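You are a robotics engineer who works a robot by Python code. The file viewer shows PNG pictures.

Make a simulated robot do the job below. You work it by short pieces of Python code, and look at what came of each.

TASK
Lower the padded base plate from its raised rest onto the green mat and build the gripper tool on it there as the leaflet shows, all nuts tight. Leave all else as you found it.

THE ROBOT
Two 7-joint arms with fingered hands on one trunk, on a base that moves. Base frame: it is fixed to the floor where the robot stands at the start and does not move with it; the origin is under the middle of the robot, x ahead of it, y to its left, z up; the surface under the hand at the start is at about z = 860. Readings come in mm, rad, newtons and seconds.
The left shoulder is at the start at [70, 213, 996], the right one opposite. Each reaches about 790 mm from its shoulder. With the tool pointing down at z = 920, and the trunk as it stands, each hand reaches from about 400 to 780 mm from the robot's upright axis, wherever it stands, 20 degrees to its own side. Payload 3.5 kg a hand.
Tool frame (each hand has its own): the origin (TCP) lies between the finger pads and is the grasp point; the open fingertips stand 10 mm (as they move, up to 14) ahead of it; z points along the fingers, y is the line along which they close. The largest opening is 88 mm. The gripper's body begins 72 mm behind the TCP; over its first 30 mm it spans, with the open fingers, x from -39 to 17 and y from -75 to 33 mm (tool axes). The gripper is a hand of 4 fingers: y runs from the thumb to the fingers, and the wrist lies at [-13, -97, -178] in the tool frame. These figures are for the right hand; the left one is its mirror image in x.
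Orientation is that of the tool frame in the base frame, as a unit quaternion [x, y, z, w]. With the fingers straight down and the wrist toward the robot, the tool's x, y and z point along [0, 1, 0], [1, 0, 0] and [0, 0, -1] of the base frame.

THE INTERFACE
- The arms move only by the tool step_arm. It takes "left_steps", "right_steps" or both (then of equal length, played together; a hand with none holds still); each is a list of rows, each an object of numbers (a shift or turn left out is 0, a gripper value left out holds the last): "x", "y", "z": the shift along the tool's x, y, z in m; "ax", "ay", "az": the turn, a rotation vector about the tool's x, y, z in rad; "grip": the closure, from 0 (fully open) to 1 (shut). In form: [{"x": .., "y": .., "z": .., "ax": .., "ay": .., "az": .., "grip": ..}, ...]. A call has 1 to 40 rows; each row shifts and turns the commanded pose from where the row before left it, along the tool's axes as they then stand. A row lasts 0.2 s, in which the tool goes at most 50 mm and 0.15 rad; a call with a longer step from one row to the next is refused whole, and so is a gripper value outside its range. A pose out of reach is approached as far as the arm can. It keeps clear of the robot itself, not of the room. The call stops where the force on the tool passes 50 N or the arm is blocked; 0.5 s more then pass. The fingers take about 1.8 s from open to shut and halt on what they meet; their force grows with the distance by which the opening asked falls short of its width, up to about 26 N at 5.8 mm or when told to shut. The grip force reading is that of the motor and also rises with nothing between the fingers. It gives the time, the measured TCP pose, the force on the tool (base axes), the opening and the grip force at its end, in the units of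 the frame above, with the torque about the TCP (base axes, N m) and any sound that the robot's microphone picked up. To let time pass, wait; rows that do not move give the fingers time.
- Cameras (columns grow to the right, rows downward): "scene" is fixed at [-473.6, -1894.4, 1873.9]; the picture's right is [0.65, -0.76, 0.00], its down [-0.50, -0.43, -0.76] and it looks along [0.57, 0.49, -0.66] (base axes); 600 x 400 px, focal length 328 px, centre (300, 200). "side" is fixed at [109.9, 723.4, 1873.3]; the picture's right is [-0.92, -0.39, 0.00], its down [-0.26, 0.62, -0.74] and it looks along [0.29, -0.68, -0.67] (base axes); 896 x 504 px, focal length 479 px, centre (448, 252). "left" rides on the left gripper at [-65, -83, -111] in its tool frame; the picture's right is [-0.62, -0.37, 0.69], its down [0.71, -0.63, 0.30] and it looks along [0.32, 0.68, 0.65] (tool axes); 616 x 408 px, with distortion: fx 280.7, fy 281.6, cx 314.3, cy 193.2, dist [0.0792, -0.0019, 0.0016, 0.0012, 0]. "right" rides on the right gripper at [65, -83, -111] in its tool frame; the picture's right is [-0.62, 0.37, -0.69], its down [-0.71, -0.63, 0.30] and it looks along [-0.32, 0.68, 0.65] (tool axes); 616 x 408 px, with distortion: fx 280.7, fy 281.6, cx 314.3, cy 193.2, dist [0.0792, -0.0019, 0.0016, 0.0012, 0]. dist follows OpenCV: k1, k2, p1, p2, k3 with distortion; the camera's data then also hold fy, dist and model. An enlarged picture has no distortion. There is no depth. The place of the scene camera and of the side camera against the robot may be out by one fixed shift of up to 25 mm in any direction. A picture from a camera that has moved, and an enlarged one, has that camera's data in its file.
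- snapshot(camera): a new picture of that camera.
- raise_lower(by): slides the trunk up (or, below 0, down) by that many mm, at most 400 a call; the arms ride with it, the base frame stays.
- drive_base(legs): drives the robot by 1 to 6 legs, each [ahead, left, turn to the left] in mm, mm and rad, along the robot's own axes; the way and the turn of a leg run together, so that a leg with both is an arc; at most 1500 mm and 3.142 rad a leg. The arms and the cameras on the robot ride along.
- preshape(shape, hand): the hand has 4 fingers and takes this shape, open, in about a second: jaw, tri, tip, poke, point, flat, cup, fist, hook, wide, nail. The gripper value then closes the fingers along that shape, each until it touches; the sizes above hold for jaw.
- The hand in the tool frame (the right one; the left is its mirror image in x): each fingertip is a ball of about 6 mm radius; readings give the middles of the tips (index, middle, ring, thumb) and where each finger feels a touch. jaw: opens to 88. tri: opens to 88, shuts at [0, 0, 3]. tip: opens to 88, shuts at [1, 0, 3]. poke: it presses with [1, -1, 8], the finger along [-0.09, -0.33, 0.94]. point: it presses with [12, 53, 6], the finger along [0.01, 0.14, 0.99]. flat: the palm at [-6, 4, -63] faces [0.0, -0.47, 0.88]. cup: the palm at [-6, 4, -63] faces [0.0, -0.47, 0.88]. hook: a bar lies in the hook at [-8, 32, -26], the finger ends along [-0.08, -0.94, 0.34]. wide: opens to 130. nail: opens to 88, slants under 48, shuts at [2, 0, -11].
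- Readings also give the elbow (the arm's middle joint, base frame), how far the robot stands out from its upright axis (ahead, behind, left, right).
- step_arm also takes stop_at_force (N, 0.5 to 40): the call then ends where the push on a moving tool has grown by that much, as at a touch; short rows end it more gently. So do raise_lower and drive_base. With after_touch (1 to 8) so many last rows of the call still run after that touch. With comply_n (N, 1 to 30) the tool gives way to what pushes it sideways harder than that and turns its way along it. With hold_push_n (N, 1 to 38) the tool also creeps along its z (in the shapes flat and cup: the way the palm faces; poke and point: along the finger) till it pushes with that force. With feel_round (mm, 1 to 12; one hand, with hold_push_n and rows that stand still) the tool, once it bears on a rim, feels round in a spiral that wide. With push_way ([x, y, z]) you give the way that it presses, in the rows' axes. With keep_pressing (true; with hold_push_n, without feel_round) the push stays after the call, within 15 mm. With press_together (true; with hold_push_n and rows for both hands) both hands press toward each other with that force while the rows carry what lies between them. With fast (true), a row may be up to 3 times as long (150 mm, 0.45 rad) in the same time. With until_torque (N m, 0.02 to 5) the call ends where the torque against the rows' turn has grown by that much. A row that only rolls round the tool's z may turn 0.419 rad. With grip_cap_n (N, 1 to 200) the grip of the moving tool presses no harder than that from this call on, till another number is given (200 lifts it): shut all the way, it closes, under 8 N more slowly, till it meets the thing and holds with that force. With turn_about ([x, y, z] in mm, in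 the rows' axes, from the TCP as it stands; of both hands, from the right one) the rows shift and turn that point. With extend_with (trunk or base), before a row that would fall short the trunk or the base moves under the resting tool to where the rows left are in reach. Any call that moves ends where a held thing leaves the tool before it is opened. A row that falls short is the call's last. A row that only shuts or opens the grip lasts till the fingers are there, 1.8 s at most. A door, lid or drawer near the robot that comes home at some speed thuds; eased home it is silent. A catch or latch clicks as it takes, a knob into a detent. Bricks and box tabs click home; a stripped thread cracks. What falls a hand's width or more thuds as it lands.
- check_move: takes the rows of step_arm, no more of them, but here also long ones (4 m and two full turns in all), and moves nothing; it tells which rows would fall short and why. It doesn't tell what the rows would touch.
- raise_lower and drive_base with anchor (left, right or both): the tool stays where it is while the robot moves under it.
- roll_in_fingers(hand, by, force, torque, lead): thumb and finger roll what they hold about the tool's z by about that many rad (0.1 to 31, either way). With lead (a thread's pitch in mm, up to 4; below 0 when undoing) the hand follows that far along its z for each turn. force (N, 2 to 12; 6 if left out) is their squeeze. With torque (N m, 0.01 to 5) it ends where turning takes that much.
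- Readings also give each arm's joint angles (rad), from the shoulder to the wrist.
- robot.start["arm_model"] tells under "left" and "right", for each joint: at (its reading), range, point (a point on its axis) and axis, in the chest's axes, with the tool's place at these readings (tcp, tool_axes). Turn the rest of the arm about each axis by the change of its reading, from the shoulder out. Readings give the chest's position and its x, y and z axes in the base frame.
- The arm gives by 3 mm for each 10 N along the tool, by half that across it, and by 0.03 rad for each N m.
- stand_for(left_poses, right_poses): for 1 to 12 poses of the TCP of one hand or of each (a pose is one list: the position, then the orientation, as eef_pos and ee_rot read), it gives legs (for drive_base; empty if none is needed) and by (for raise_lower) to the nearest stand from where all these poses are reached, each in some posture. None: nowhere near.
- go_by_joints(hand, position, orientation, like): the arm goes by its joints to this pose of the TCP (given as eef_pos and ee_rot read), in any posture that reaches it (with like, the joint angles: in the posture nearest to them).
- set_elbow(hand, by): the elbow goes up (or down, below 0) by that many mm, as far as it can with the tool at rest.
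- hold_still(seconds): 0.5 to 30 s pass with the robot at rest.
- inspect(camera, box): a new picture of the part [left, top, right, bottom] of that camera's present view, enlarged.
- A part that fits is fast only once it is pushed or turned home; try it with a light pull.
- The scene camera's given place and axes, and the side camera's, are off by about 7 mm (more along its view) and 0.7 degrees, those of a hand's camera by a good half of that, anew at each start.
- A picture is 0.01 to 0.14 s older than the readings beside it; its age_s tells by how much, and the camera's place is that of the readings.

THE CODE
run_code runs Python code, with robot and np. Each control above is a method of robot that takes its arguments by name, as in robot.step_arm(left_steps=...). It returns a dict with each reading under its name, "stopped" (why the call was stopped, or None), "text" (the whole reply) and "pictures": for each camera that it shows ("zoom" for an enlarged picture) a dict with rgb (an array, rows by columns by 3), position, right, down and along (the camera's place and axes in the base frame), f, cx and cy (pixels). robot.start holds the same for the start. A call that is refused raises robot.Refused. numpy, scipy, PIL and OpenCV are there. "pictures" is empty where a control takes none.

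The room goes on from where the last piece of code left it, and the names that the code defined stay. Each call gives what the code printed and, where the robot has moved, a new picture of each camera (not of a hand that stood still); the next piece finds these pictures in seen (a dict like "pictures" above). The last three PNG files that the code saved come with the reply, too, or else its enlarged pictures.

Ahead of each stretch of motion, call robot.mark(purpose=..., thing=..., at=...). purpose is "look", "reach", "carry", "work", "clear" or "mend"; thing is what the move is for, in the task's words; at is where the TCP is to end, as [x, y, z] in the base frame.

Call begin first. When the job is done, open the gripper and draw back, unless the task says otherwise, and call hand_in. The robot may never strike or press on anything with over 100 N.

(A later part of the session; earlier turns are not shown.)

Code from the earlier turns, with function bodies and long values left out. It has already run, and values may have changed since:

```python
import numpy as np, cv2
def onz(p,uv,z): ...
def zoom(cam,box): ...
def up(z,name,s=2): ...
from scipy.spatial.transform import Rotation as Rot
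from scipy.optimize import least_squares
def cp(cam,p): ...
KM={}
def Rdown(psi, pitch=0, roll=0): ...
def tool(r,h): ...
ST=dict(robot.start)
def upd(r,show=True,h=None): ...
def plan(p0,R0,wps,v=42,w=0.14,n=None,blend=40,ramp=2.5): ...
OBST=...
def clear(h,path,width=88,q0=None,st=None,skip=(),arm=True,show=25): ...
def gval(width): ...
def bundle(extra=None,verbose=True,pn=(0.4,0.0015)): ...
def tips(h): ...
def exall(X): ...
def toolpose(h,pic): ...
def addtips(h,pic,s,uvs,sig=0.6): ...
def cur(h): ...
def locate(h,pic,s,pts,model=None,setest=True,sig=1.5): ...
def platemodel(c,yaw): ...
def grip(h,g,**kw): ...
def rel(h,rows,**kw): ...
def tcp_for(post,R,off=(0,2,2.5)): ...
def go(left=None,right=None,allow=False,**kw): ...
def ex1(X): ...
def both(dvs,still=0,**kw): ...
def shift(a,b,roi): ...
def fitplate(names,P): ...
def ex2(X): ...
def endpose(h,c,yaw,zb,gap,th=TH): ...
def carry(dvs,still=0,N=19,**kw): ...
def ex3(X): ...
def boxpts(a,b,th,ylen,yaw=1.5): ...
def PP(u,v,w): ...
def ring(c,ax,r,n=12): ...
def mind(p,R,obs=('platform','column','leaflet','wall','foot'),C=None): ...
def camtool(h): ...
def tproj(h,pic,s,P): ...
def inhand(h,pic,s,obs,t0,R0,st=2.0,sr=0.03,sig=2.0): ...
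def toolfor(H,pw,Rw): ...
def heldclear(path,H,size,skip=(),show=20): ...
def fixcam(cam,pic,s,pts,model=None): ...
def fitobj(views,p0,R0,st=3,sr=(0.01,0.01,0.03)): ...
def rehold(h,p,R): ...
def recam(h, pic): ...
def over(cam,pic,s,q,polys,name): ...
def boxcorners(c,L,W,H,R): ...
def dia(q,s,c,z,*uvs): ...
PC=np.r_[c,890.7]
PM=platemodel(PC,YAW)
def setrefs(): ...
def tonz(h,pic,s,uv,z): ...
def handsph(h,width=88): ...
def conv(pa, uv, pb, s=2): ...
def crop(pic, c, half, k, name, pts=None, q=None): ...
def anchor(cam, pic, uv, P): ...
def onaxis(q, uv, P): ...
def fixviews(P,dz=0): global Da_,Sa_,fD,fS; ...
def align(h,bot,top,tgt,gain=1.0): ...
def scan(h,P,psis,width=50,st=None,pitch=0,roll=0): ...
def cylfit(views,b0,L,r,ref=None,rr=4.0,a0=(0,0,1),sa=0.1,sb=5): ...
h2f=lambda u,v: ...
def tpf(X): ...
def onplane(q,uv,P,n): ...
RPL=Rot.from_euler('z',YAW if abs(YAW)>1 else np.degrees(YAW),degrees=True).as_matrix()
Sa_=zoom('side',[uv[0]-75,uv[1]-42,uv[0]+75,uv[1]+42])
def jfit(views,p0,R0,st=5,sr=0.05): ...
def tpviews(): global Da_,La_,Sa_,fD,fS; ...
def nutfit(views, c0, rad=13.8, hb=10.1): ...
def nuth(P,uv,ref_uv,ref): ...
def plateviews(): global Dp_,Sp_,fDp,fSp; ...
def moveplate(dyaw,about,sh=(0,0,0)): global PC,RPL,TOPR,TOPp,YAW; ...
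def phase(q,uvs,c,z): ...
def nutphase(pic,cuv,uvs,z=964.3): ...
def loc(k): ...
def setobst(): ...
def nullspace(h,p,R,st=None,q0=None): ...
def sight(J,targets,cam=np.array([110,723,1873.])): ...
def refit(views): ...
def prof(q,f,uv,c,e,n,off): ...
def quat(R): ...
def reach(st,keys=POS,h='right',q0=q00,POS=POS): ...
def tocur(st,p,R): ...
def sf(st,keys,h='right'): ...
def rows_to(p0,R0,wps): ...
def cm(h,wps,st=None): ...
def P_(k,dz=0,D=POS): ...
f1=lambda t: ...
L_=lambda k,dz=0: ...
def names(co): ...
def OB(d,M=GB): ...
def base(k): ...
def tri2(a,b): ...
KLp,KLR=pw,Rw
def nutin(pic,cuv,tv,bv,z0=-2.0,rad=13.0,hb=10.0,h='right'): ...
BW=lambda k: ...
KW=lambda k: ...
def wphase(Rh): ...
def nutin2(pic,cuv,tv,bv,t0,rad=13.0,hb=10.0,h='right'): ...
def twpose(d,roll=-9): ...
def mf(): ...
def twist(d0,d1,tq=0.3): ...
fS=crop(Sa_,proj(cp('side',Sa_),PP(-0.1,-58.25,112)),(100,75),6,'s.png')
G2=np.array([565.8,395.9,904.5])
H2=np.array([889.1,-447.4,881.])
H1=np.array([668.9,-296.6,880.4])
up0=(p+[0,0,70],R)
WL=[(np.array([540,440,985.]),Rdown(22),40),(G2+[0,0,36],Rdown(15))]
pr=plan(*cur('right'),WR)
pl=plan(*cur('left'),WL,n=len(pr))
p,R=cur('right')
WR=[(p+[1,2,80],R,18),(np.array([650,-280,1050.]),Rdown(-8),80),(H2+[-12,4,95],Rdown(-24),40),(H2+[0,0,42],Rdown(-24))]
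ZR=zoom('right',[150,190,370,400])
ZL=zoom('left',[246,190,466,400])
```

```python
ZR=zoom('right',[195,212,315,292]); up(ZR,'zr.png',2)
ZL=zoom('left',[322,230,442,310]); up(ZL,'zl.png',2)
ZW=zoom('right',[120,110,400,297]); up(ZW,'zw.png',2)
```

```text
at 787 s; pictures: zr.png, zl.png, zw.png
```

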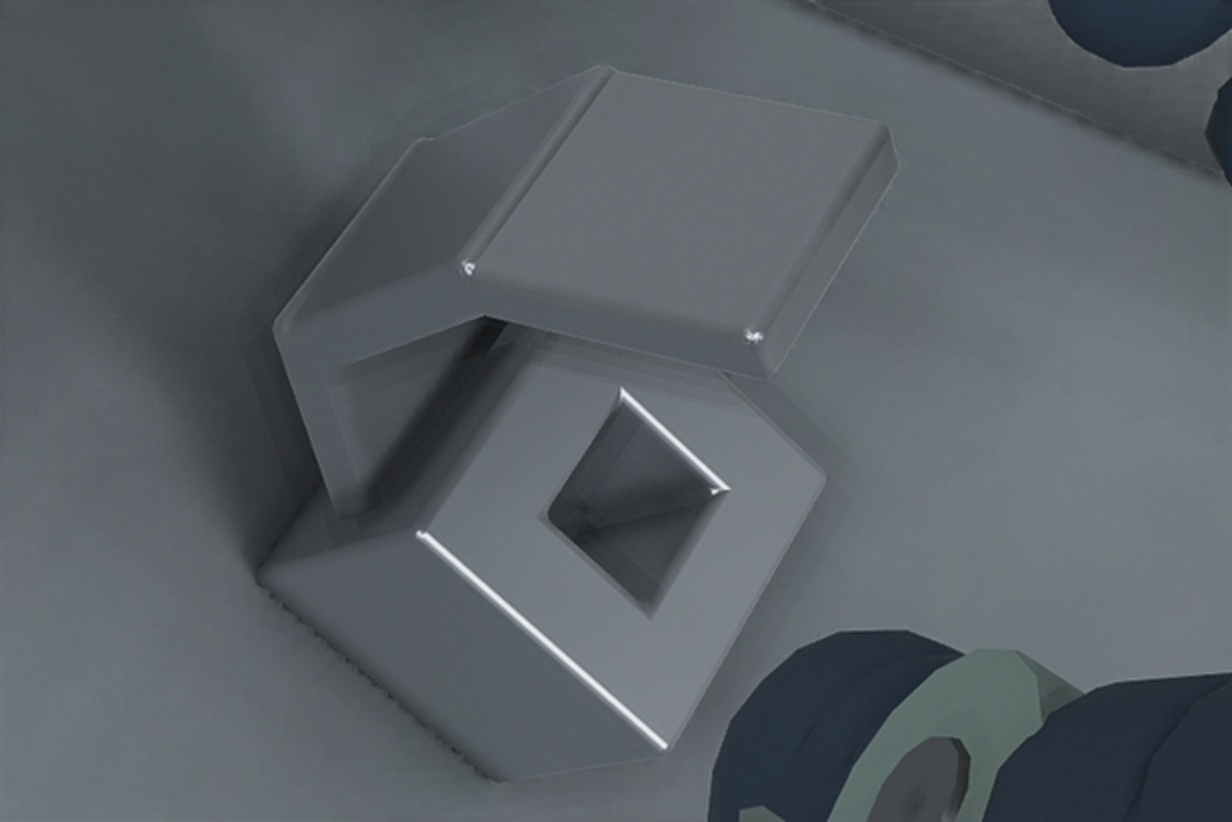

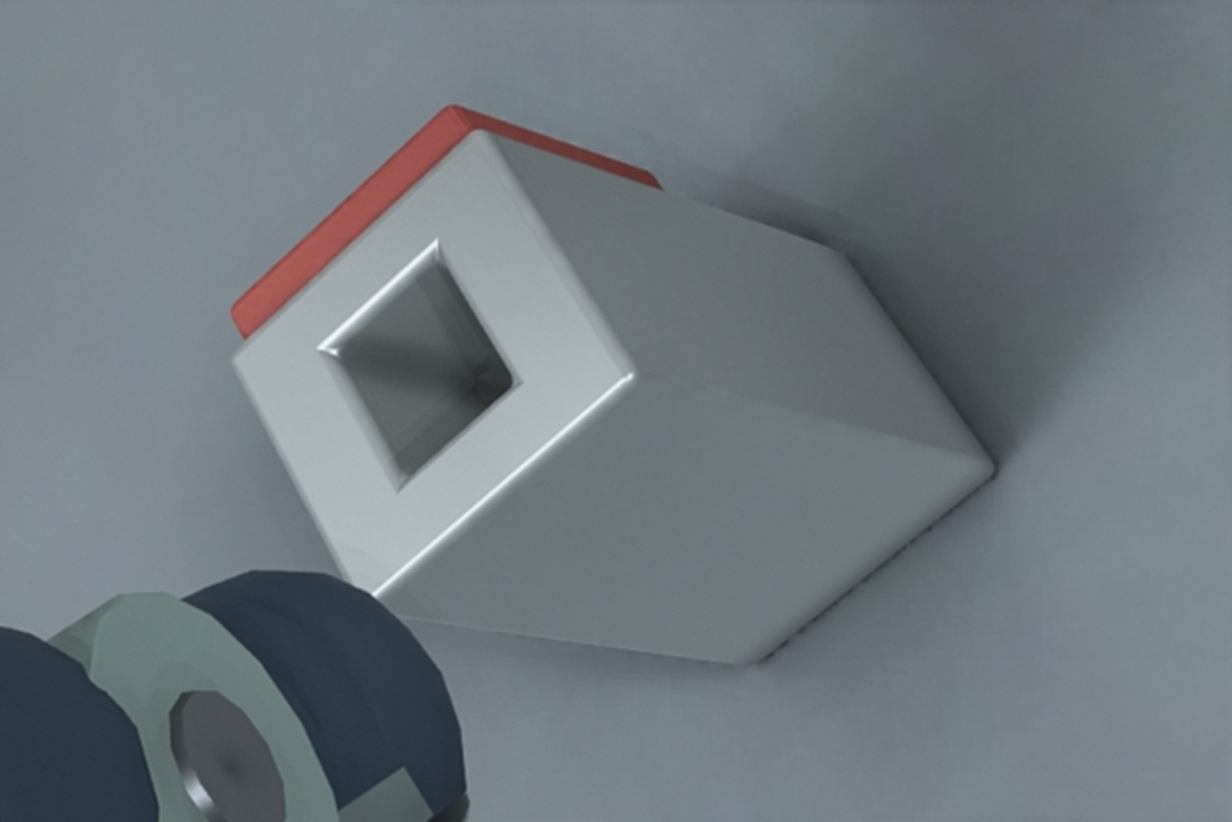

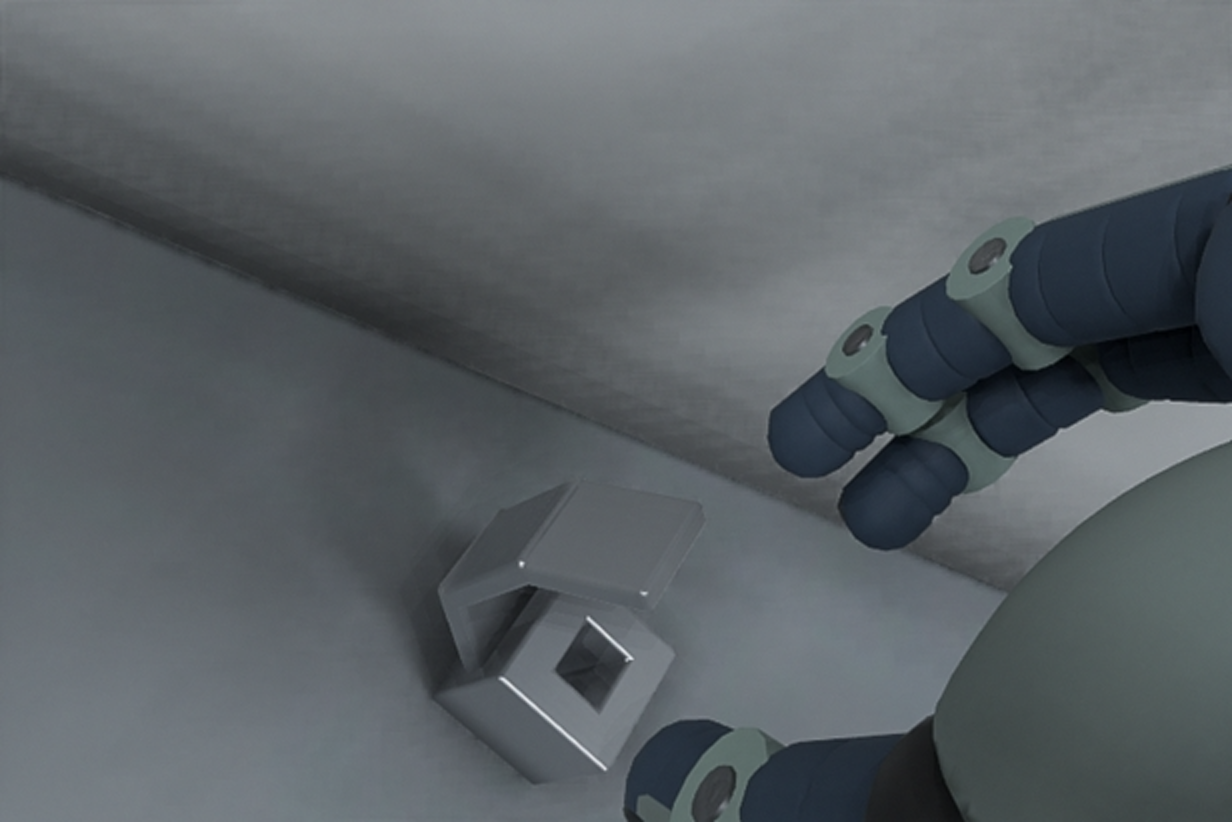

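```python
def shapefit(h,pic,obs,mk,d0,t0,stz=1.5):
    p,R=cur(h); ax=R.T@np.array([0,0,-1.]); R0=Rot.from_rotvec(np.cross([0,0,1],ax)).as_matrix()
    U=np.array(list(obs.values()),float)
    def res(x):
        M=mk(*x[6:]); Rr=Rot.from_rotvec(x[3:6]).as_matrix()@R0
        X=np.array([M[k] for k in obs])@Rr.T+x[:3]
        return np.r_[((tproj(h,pic,2,X)-U)/2).ravel(),(x[2]-t0[2])/stz,x[3:5]/0.01,(x[6:]-d0)/1.0]
    so=least_squares(res,np.r_[t0,0,0,0,d0]); x=so.x
    print('t',x[:3].round(1),'rot',np.degrees(x[3:6]).round(1),'dims',x[6:].round(2),'res',(so.fun[:2*len(U)]*2).round())
    return x[:3],Rot.from_rotvec(x[3:6]).as_matrix()@R0,x[6:]
def mkbox(a,b,H,hw):
    M={'c':np.zeros(3),'cb':np.array([0,0,H])}
    for sx,nx in((1,'p'),(-1,'m')):
        for sy,ny in((1,'p'),(-1,'m')):
            M['t'+nx+ny]=np.array([sx*a/2,sy*b/2,0]); M['b'+nx+ny]=np.array([sx*a/2,sy*b/2,H]); M['h'+nx+ny]=np.array([sx*hw/2,sy*hw/2,0])
    return M
tH,RH,dH=shapefit('right',ZR,{'tpm':(418,534),'tmm':(666,752),'tmp':(829,476),'bpm':(255,577),'bmm':(499,786),'hpm':(539,514),'hpp':(621,387),'hmp':(731,489),'hmm':(651,620)},mkbox,np.array([21.4,21.4,19,9.3]),np.array([0,0,44.]))
tG,RG,dG=shapefit('left',ZL,{'tmp':(483,127),'tmm':(637,376),'tpp':(229,360),'bmp':(838,248),'bmm':(999,468),'bpm':(752,668),'hmp':(438,238),'hpp':(317,348),'hpm':(397,493),'hmm':(525,383)},mkbox,np.array([20.8,17.4,43,9.3]),np.array([0,0,36.5]))
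for h,t,Rh in(('right',tH,RH),('left',tG,RG)):
    p,R=cur(h); print(h,(p+R@t).round(1),np.degrees(np.arctan2((R@Rh)[1,1],(R@Rh)[0,1])))
p,R=cur('right')
for uv in[(0,178),(500,383),(1005,591)]: print((p+R@tonz('right',ZW,2,uv,tH[2]+19)).round(1))
for uv in[(467,268),(753,336),(886,124),(610,65),(274,326),(420,138),(765,378),(901,166)]:
    o,Rc=camtool('right'); d=Rc@np.r_[(np.array(uv)/2-[ZR['cx'],ZR['cy']])/ZR['f'],1]; o2=RH.T@(o-tH); d2=RH.T@d
    print(uv,[(o2+d2*(yy-o2[1])/d2[1]).round(1) for yy in(-7,7)])
```

```text
t [-1.1 -0.8 44. ] rot [ 0.5 -0.1  0. ] dims [21.03 21.21 19.18  9.9 ] res [-1. -2.  2.  3.  1. -1.  2.  1. -2. -2. -2.  1.  0.  0. -1.  1.  0. -1.]
t [ 2.5 -0.5 36. ] rot [ 0.2 -0.3  1. ] dims [21.65 17.46 43.03 10.11] res [-5. -1. -1. -1. -2. -2.  3.  1. -1.  0. -3. -1.  1.  1.  3.  0.  3.  2.
  1.  1.]
right [ 887.9 -448.1  879. ] -24.017872619133403
left [564.7 398.2 904.5] 13.958857521530932
[ 931.1 -359.8  860. ]
[ 933.2 -432.6  860. ]
[ 936.6 -560.4  860. ]
(467, 268) [array([ 23.5,  -7. , -19.1]), array([15.6,  7. ,  5.9])]
(753, 336) [array([ 13.8,  -7. , -33.5]), array([  4.1,   7. , -11.2])]
(886, 124) [array([ 22.5,  -7. , -53.6]), array([ 14.5,   7. , -35. ])]
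(610, 65) [array([ 30.8,  -7. , -41.6]), array([ 24.3,   7. , -20.8])]
(274, 326) [array([24.5, -7. ,  0.3]), array([16.9,  7. , 28.9])]
(420, 138) [array([ 31.4,  -7. , -25.2]), array([25. ,  7. , -1.4])]
(765, 378) [array([ 11.1,  -7. , -31.5]), array([ 1. ,  7. , -8.8])]
(901, 166) [array([ 20.2,  -7. , -52.2]), array([ 11.7,   7. , -33.4])]
at 787 s; pictures: none, as the robot has not moved
```

```python
MH=mkbox(21.1,21.2,19.1,9.9); MG=mkbox(21.5,17.45,43.0,10.0)
MH.update({'kneeM':np.array([23.9,-7,-19.8]),'tipM':np.array([14.1,-7,-34.2])})
p,R=cur('right'); H2=p+R@tH; RH2=Rdown(-24.0)
p,R=cur('left'); G2=p+R@tG; RG2=Rdown(14.0)
pr_=H2+RH2@np.array([0,0.3,4.0]); pl_=G2+RG2@np.array([0,1.8,6.0])
robot.mark(purpose='reach',thing='hook finger (right hand) and straight finger (left hand)',at=list(pr_.round(1)))
go(right=[(pr_+[0,0,25],RH2,10),(pr_,RH2)],left=[(pl_+[0,0,25],RG2,10),(pl_,RG2)],gr=gval(33),gl=gval(33),v=8,stop_at_force=4)
ZR=zoom('right',[220,185,380,292]); up(ZR,'zr.png',2)
ZL=zoom('left',[250,190,410,297]); up(ZL,'zl.png',2)
```

```text
t=790.0 stopped=None
  left p=[567.2 398.9 898.8] psi=14.2 zdir=[-0.007  0.001 -1.   ] F=[0.0, -0.8, 0.1] M=[-0.01, 0.0, 0.04] w=32.9 gf=0.1
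  right p=[ 889.4 -447.8  877. ] psi=-23.8 zdir=[ 0.002  0.001 -1.   ] F=[0.0, -0.1, 0.4] M=[0.01, 0.0, 0.01] w=31.5 gf=0.0
  > left joints allow a turn about the tool's z of: [1.396, -1.745]
  > right joints allow a turn about the tool's z of: [0.349, -0.873]
at 790 s; pictures: scene, right, left, side, zr.png, zl.png
```

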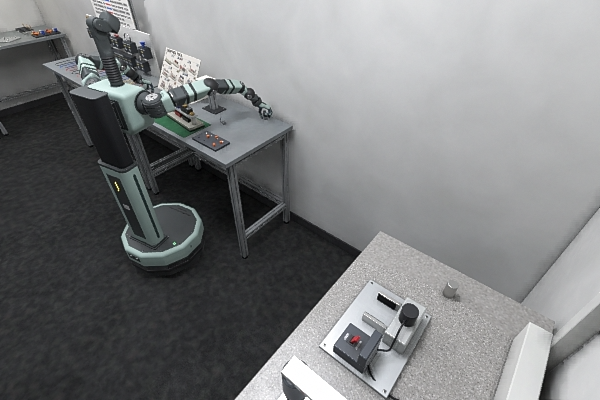

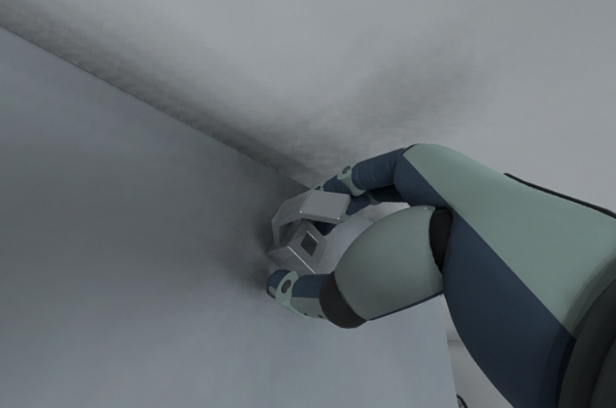

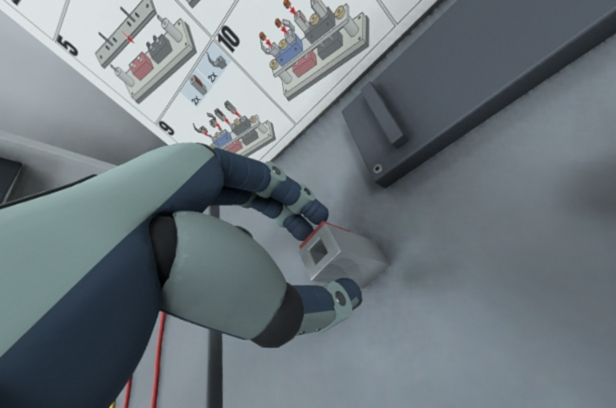

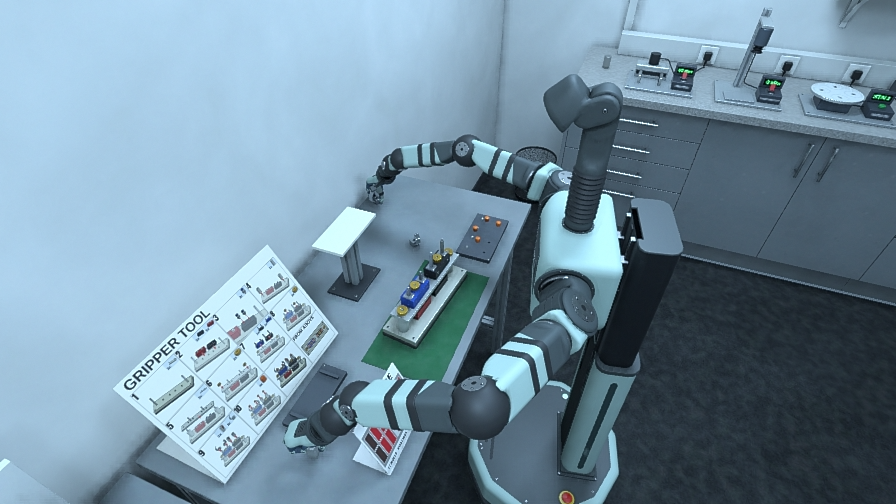

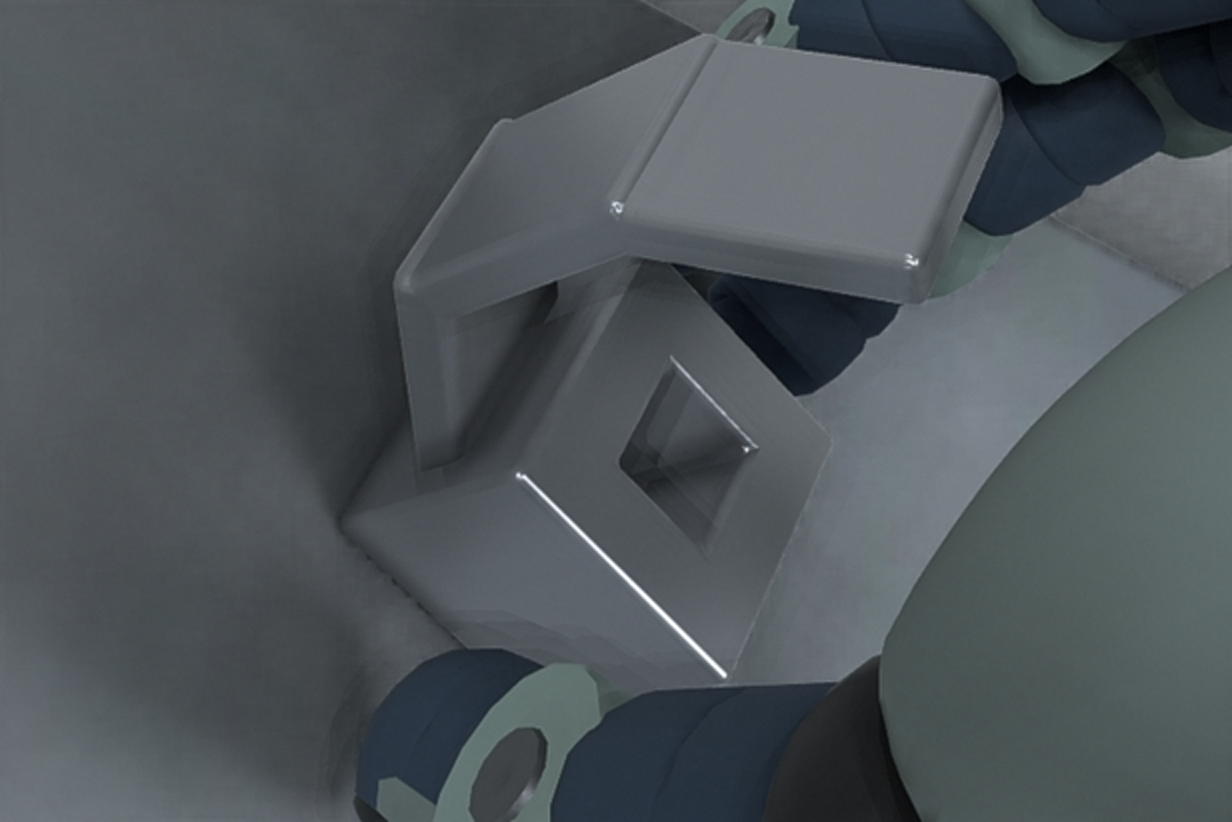

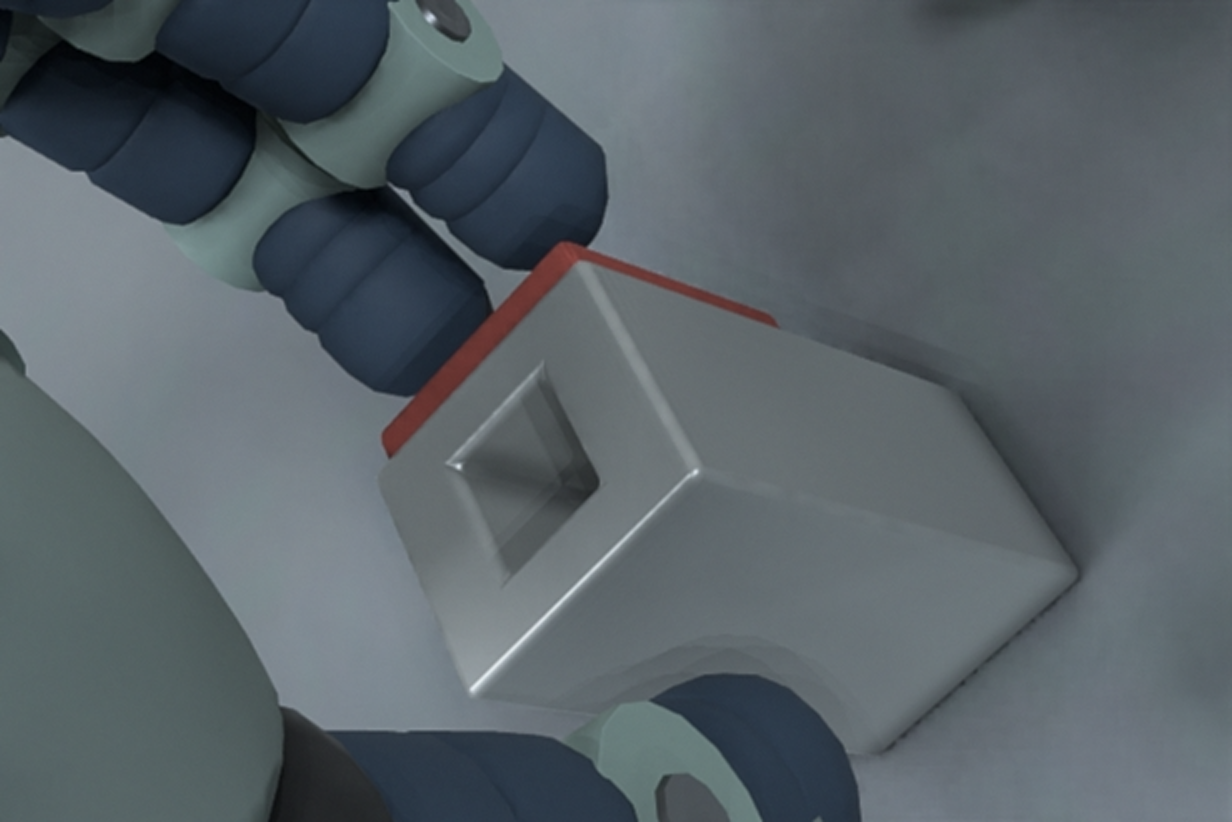

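```python
tH,RH,dH=shapefit('right',ZR,{'tpm':(517,474),'tmm':(728,681),'tmp':(835,441),'bpm':(337,523),'hpp':(671,355),'hmp':(760,448),'hmm':(708,560),'hpm':(613,466)},mkbox,np.array([21.1,21.2,19.1,9.9]),np.array([0,0,-4.]),stz=1)
tG,RG,dG=shapefit('left',ZL,{'tmp':(583,259),'tmm':(699,470),'tpp':(376,474),'tpm':(470,698),'bmp':(956,388),'bmm':(1082,573),'bpm':(880,757),'hmp':(544,360),'hpp':(446,464),'hpm':(503,586),'hmm':(606,484)},mkbox,np.array([21.5,17.45,43,10]),np.array([0,0,-6.]),stz=1)
for uv in[(616,208),(911,262)]:
    o,Rc=camtool('right'); d=Rc@np.r_[(np.array(uv)/2-[ZR['cx'],ZR['cy']])/ZR['f'],1]; o2=RH.T@(o-tH); d2=RH.T@d
    print(uv,[(o2+d2*(yy-o2[1])/d2[1]).round(1) for yy in(-7,-6.5)])
print(ST['left_fingertips'],ST['right_fingertips'])
```

```text
t [-0.4  0.5 -4.1] rot [-0.4  0.1 -0.4] dims [21.27 21.04 19.79  9.85] res [ 1. -0.  1.  1.  0. -0.  0.  1. -1. -0. -1.  0. -1.  0. -1. -1.]
t [-0.7 -2.2 -6.2] rot [ 0.2 -0.4  0.1] dims [21.51 17.57 43.34  9.94] res [-4. -2. -1.  0. -1.  1. -1. -1.  1.  1.  1.  1. -2. -1.  1.  1.  2. -1.
  2.  1.  2. -0.]
(616, 208) [array([ 24. ,  -7. , -20.1]), array([ 23.7,  -6.5, -19.5])]
(911, 262) [array([ 14.5,  -7. , -34.6]), array([ 14.2,  -6.5, -34.1])]
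[[-7.1, 21.7, 2.8], [7.5, 23.3, 3.9], [20.7, -6.5, -46.3], [-0.5, -23.1, 1.8]] [[7.3, 22.9, 5.2], [-6.8, 21.4, 5.1], [-21.0, -6.0, -46.4], [-0.1, -22.7, 2.1]]
at 790 s; pictures: none, as the robot has not moved
```

```python
r=upd(robot.step_arm(left_steps=[dict(grip=gval(10))],right_steps=[dict(grip=gval(10))],grip_cap_n=10))
print(ST['left_fingertips'],ST['right_fingertips'])
pR,RR=cur('right'); pL,RL=cur('left')
robot.mark(purpose='carry',thing='straight finger (left hand) and hook finger (right hand)',at=list(PP(0,-27.1,190).round()))
go(right=[(pR+[0,0,10],RR,5),(pR+[-10,3,40],RR)],left=[(pL+[0,0,10],RL,5),(pL+[8,0,40],RL)],v=16)
ZR=zoom('right',[220,185,380,292]); up(ZR,'zr.png',2)
ZL=zoom('left',[250,190,410,297]); up(ZL,'zl.png',2)
```

```text
t=791.3 stopped=None
  left p=[567.1 398.9 898.8] psi=14.2 zdir=[-0.007  0.001 -1.   ] F=[0.5, 0.8, -0.2] M=[0.0, 0.0, 0.0] w=18.7 gf=9.9
  right p=[ 889.4 -447.8  876.9] psi=-23.7 zdir=[ 0.002  0.001 -1.   ] F=[0.3, -0.1, 0.8] M=[0.02, 0.01, -0.02] w=19.3 gf=9.5
  > left_mean force: [0.18, -0.26, 0.22]
  > left_touch: [[-7.4, 9.8, 3.6], [7.5, 10.0, 2.7], -, [-0.1, -11.1, 1.8]]
  > right_mean force: [-0.16, -0.05, -0.18]
  > right_touch: [[7.8, 10.5, 2.1], [-8.5, 10.3, 3.1], -, [0.4, -11.3, 2.2]]
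  > left joints allow a turn about the tool's z of: [1.396, -1.745]
  > right joints allow a turn about the tool's z of: [0.349, -0.873]
[[-7.3, 13.7, 2.7], [7.2, 14.1, 3.3], [21.1, -5.6, -50.0], [1.0, -14.6, 2.2]] [[6.3, 15.3, 2.9], [-8.5, 15.4, 2.6], [-21.1, -6.2, -50.1], [0.1, -14.9, 2.2]]
t=792.8 stopped=None
  left p=[574.7 397.4 938. ] psi=14.2 zdir=[-0.007  0.001 -1.   ] F=[-0.2, -0.1, -0.4] M=[0.02, 0.02, 0.01] w=18.6 gf=9.6
  right p=[ 878.5 -445.   915.8] psi=-23.7 zdir=[ 0.  0. -1.] F=[-0.6, -0.7, -2.0] M=[0.0, 0.0, 0.0] w=18.6 gf=9.9
  > left_touch: [[-7.0, 10.2, 3.1], [8.8, 10.2, 2.7], -, [0.2, -10.7, 1.5]]
  > right_touch: [[7.2, 11.4, 3.1], [-7.1, 11.2, 3.3], -, [0.1, -11.0, 2.3]]
  > left joints allow a turn about the tool's z of: [1.396, -1.745]
  > right joints allow a turn about the tool's z of: [0.349, -1.047]
at 793 s; pictures: scene, right, left, side, zr.png, zl.png
```

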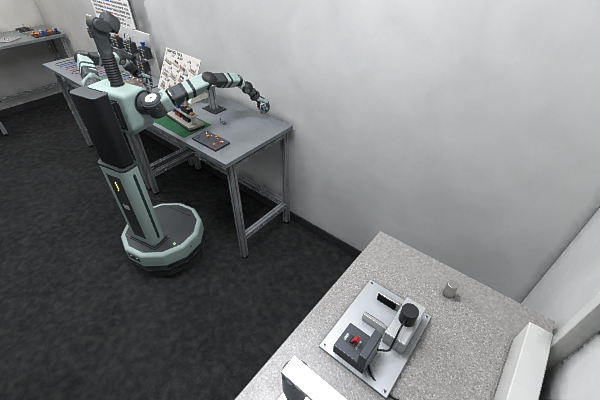

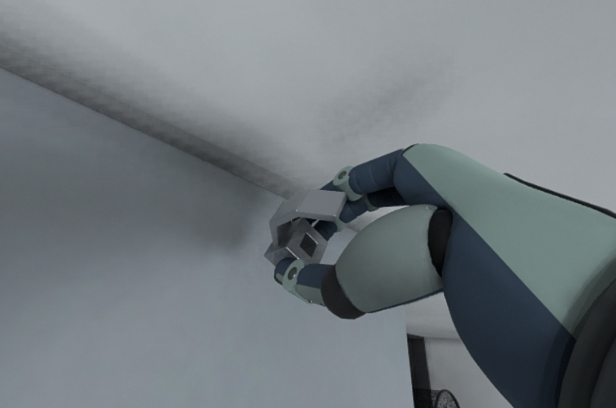

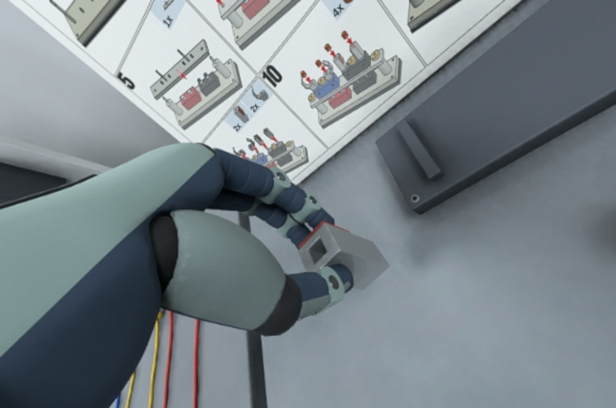

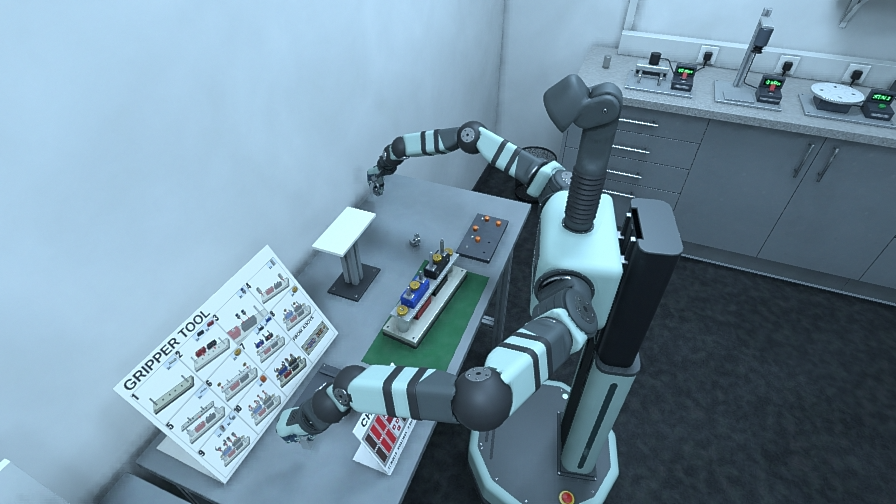

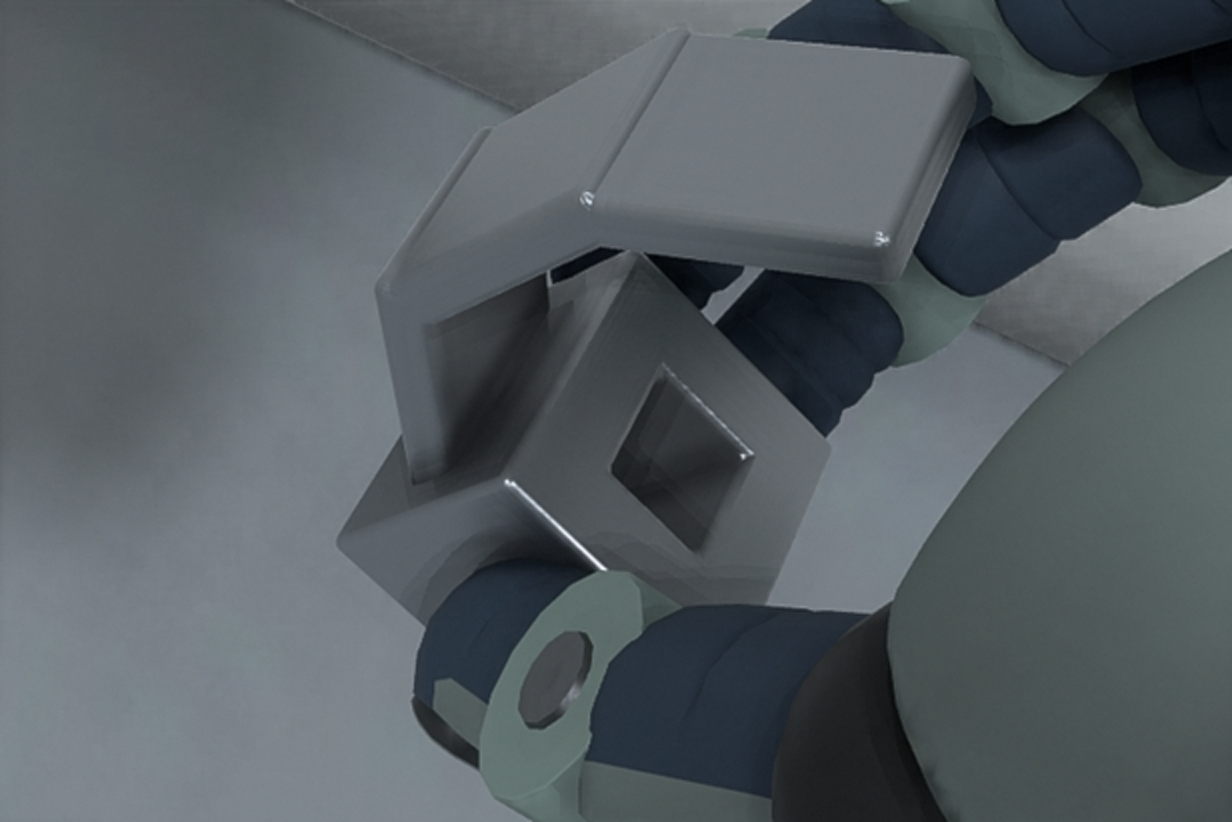

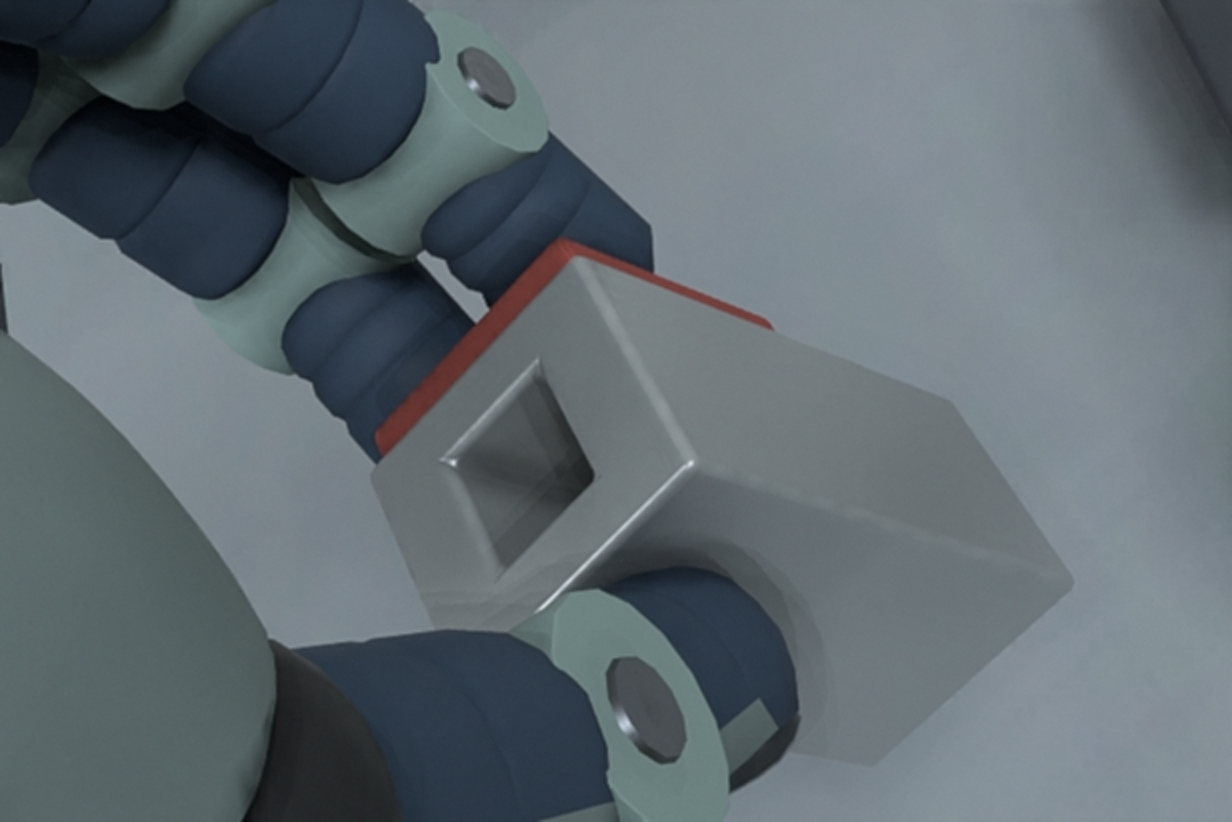

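```python
MH=mkbox(21.2,21.1,19.4,9.9); MG=mkbox(21.5,17.5,43.1,10.0)
MH.update({'kneeM':np.array([23.9,-7,-20.0]),'tipM':np.array([14.4,-7,-34.5])})
HH=inhand('right',ZR,2,OB({'tpm':(507,481),'tmp':(833,447),'tpp':(634,250),'bpm':(333,543),'hpp':(663,362),'hmp':(755,455),'hmm':(702,566),'hpm':(605,471),'kneeM':(587,199),'tipM':(881,238)},MH),tH,RH,st=1.0,sr=0.08)
HG=inhand('left',ZL,2,OB({'tmp':(578,255),'tmm':(694,462),'tpp':(368,470),'bmp':(952,400),'bmm':(1077,582),'bpm':(874,768),'hmp':(539,356),'hpp':(440,460),'hpm':(497,580),'hmm':(601,477)},MG),tG,RG,st=1.0,sr=0.08)
fixviews(PP(0,-58.25,118))
print(PM['KtipL'],PM['KtipR'],KLp,np.degrees(np.arctan2(KLR[1,0],KLR[0,0])))
```

```text
inhand t [-0.  -0.5 -4.3] rot [ 1.4 -2.9  0.5] res px [-0. -0. -1.  0.  3. -1.  3.  1. -3. -1. -1. -0.  1.  1. -2.  0.  0.  1.
  0. -0.]
inhand t [-0.8 -2.  -6.7] rot [ 1.3  0.8 -0.6] res px [-2. -2. -3. -0.  1.  2.  1. -0.  1.  1. -3. -0.  1. -0.  2. -1.  1.  2.
  1. -0.]
[ 520.0582987  -110.80771838 1036.547437  ] [ 515.05968156 -172.8062054  1036.34388395] [ 517.71825017 -141.63463168  980.04614861] -4.609973356290916
at 793 s; pictures: s.png, d.png
```

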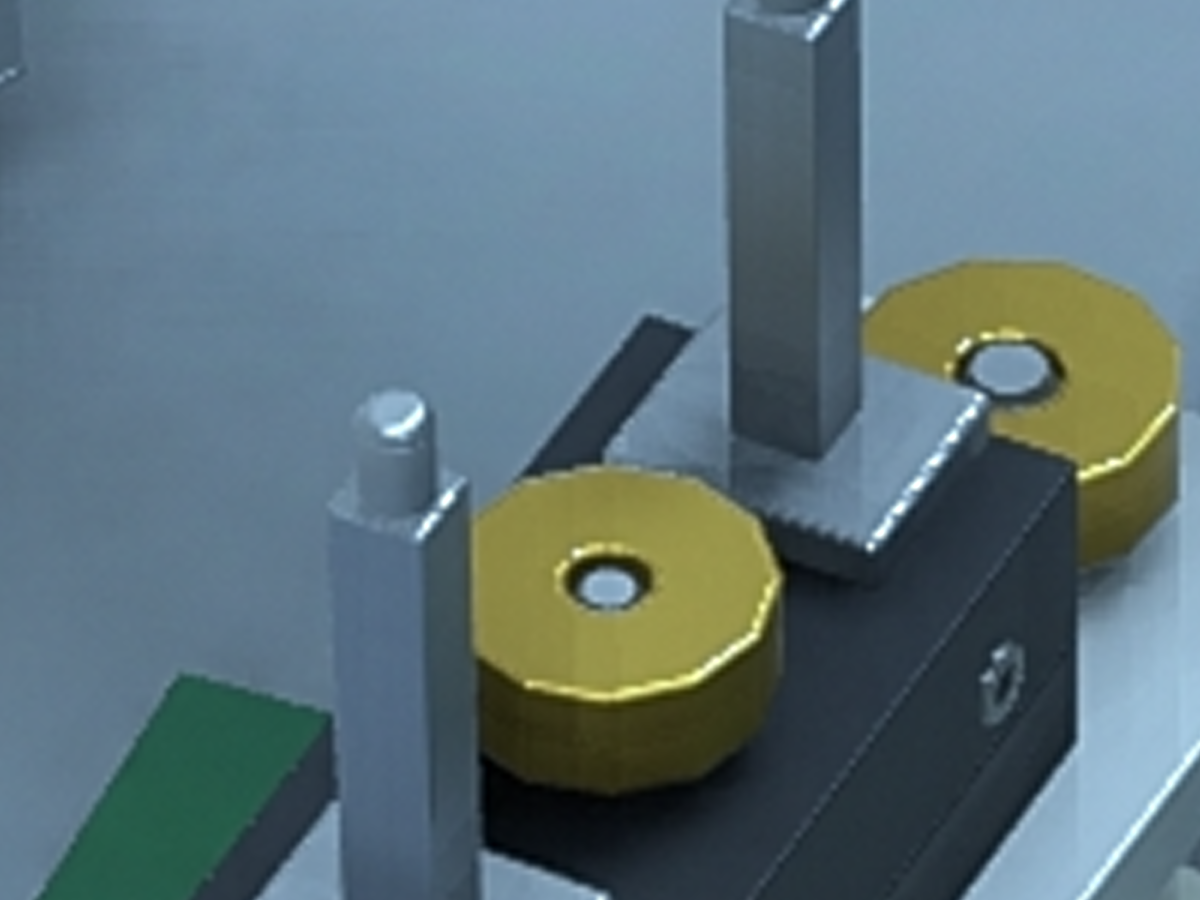

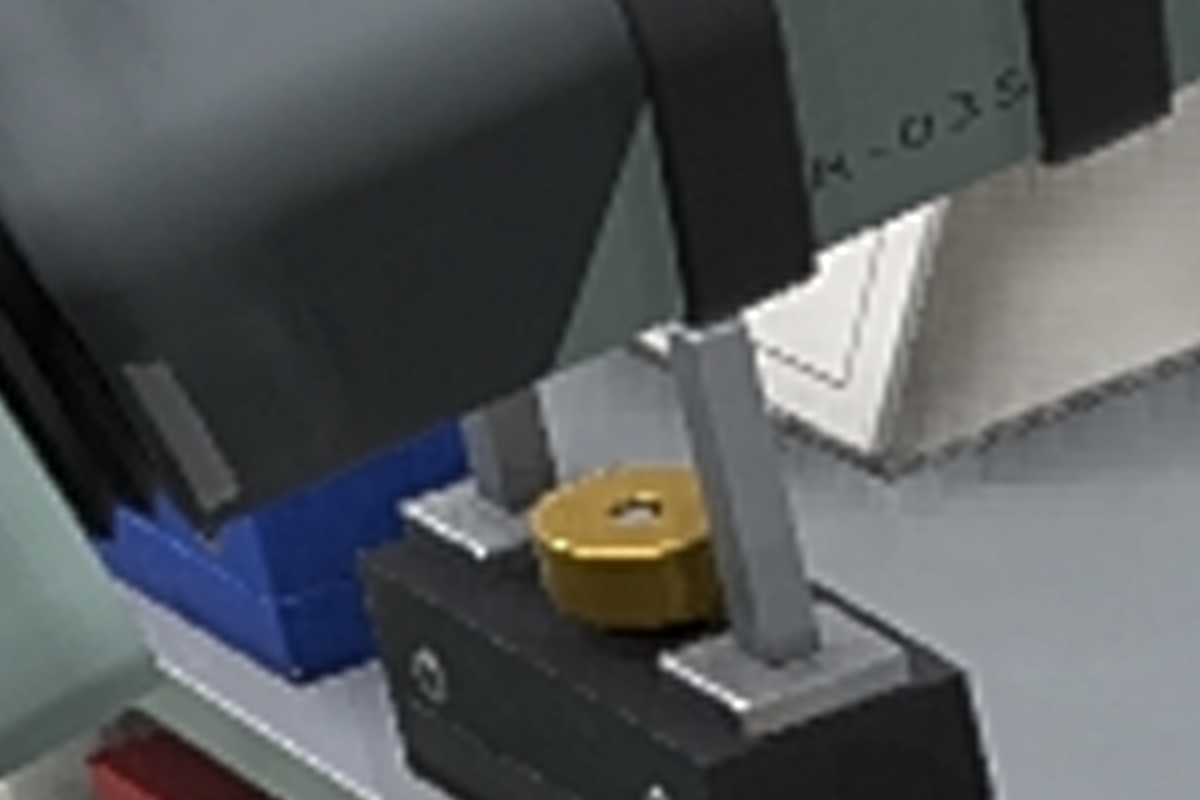

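```python
print(RPL.T@(onz(cp('side',Sa_),fS(396,408),1036.5)-PC), RPL.T@(PM['KtipL']-PC), RPL.T@(onz(cp('side',Sa_),fS(608,581),993.6)-PC))
yawK=-6.0
def partR(head): # part frame: y heading, z down
    return Rdown(head)
RA=partR(yawK-90); TA=PM['KtipL'].copy()
pA,RAt=toolfor(HG,TA+[0,0,43.1+6],RA)
WL=[(np.array([590,350,1030.]),Rdown(0),60),(np.array([555,60,1095.]),Rdown(-75),80),(pA+[3,25,8],RAt,15),(pA,RAt)]
WR=[(np.array([820,-425,985.]),Rdown(-20),60),(np.array([640,-345,1015.]),Rdown(-8))]
pl=plan(*cur('left'),WL,v=38); pr=plan(*cur('right'),WR,n=len(pl)); print(len(pl))
OBST.pop('h2',None); OBST.pop('g2',None)
q=clear('left',pl,width=22); q=clear('right',pr,width=22)
heldclear(pl,(HG[0]+HG[1]@[0,0,43.1],HG[1]@np.diag([1,-1,-1.])),(22,24,43))
print(pA)
go(left=WL,right=WR,v=38,dry=True);
```

```text
[  0.41297955 -29.21663461 145.8       ] [ -0.37803569 -27.42351375 145.847437  ] [  0.80153624 -60.15022736 102.9       ]
19
left ikerr 0.3 {}
right ikerr 0.3 {}
held {'KtipL': (6, 18)}
[ 520.56220063 -113.02720668 1078.94963208]
19 rows; ['every row is in reach']
at 793 s; pictures: scene, side
```

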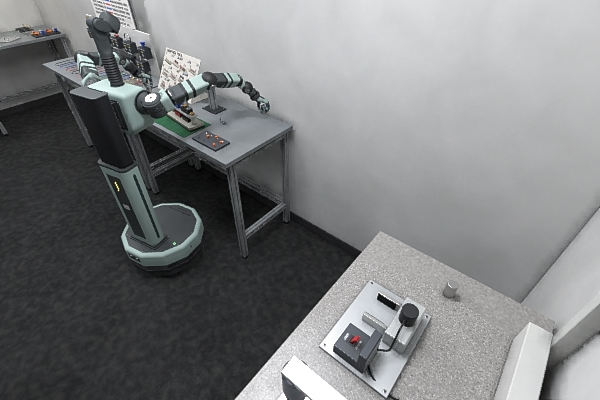

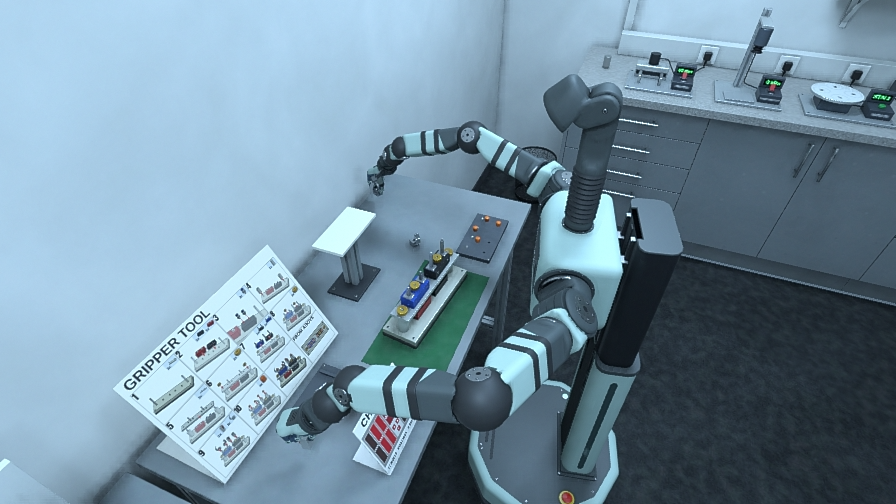

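```python
yawK=-4.0; RA=partR(yawK-90); pA,RAt=toolfor(HG,TA+[0,0,43.1+7],RA)
WL=[(np.array([590,350,1030.]),Rdown(0),60),(np.array([555,60,1098.]),Rdown(-75),80),(pA+[3,25,10],RAt,15),(pA,RAt)]
robot.mark(purpose='carry',thing='straight finger to the left post of the black gripper block',at=list(pA.round(1)))
go(left=WL,right=WR,v=36)
ZL=zoom('left',[270,180,490,327]); up(ZL,'zl.png',2)
fixviews(TA,8)
```

```text
t=797.7 stopped=None
  left p=[ 521.1 -113.8 1080.7] psi=-94.4 zdir=[-0.009 -0.024 -1.   ] F=[0.5, -0.6, -0.3] M=[0.03, 0.0, 0.0] w=18.6 gf=9.8
  right p=[ 640.5 -346.2 1015.4] psi=-7.7 zdir=[ 0.003 -0.    -1.   ] F=[0.4, 0.0, -0.9] M=[-0.01, 0.0, 0.02] w=19.4 gf=10.2
  > left_touch: [[-6.0, 10.4, 2.9], [7.2, 10.4, 2.9], -, [-0.5, -11.5, 2.1]]
  > right_touch: [[7.3, 11.0, 3.0], [-8.0, 10.6, 2.5], -, [0.0, -10.7, 2.2]]
  > left joints allow a turn about the tool's z of: [1.571, -2.443]
  > right joints allow a turn about the tool's z of: [3.491, -4.014]
at 798 s; pictures: scene, right, left, side, zl.png, s.png, d.png
```

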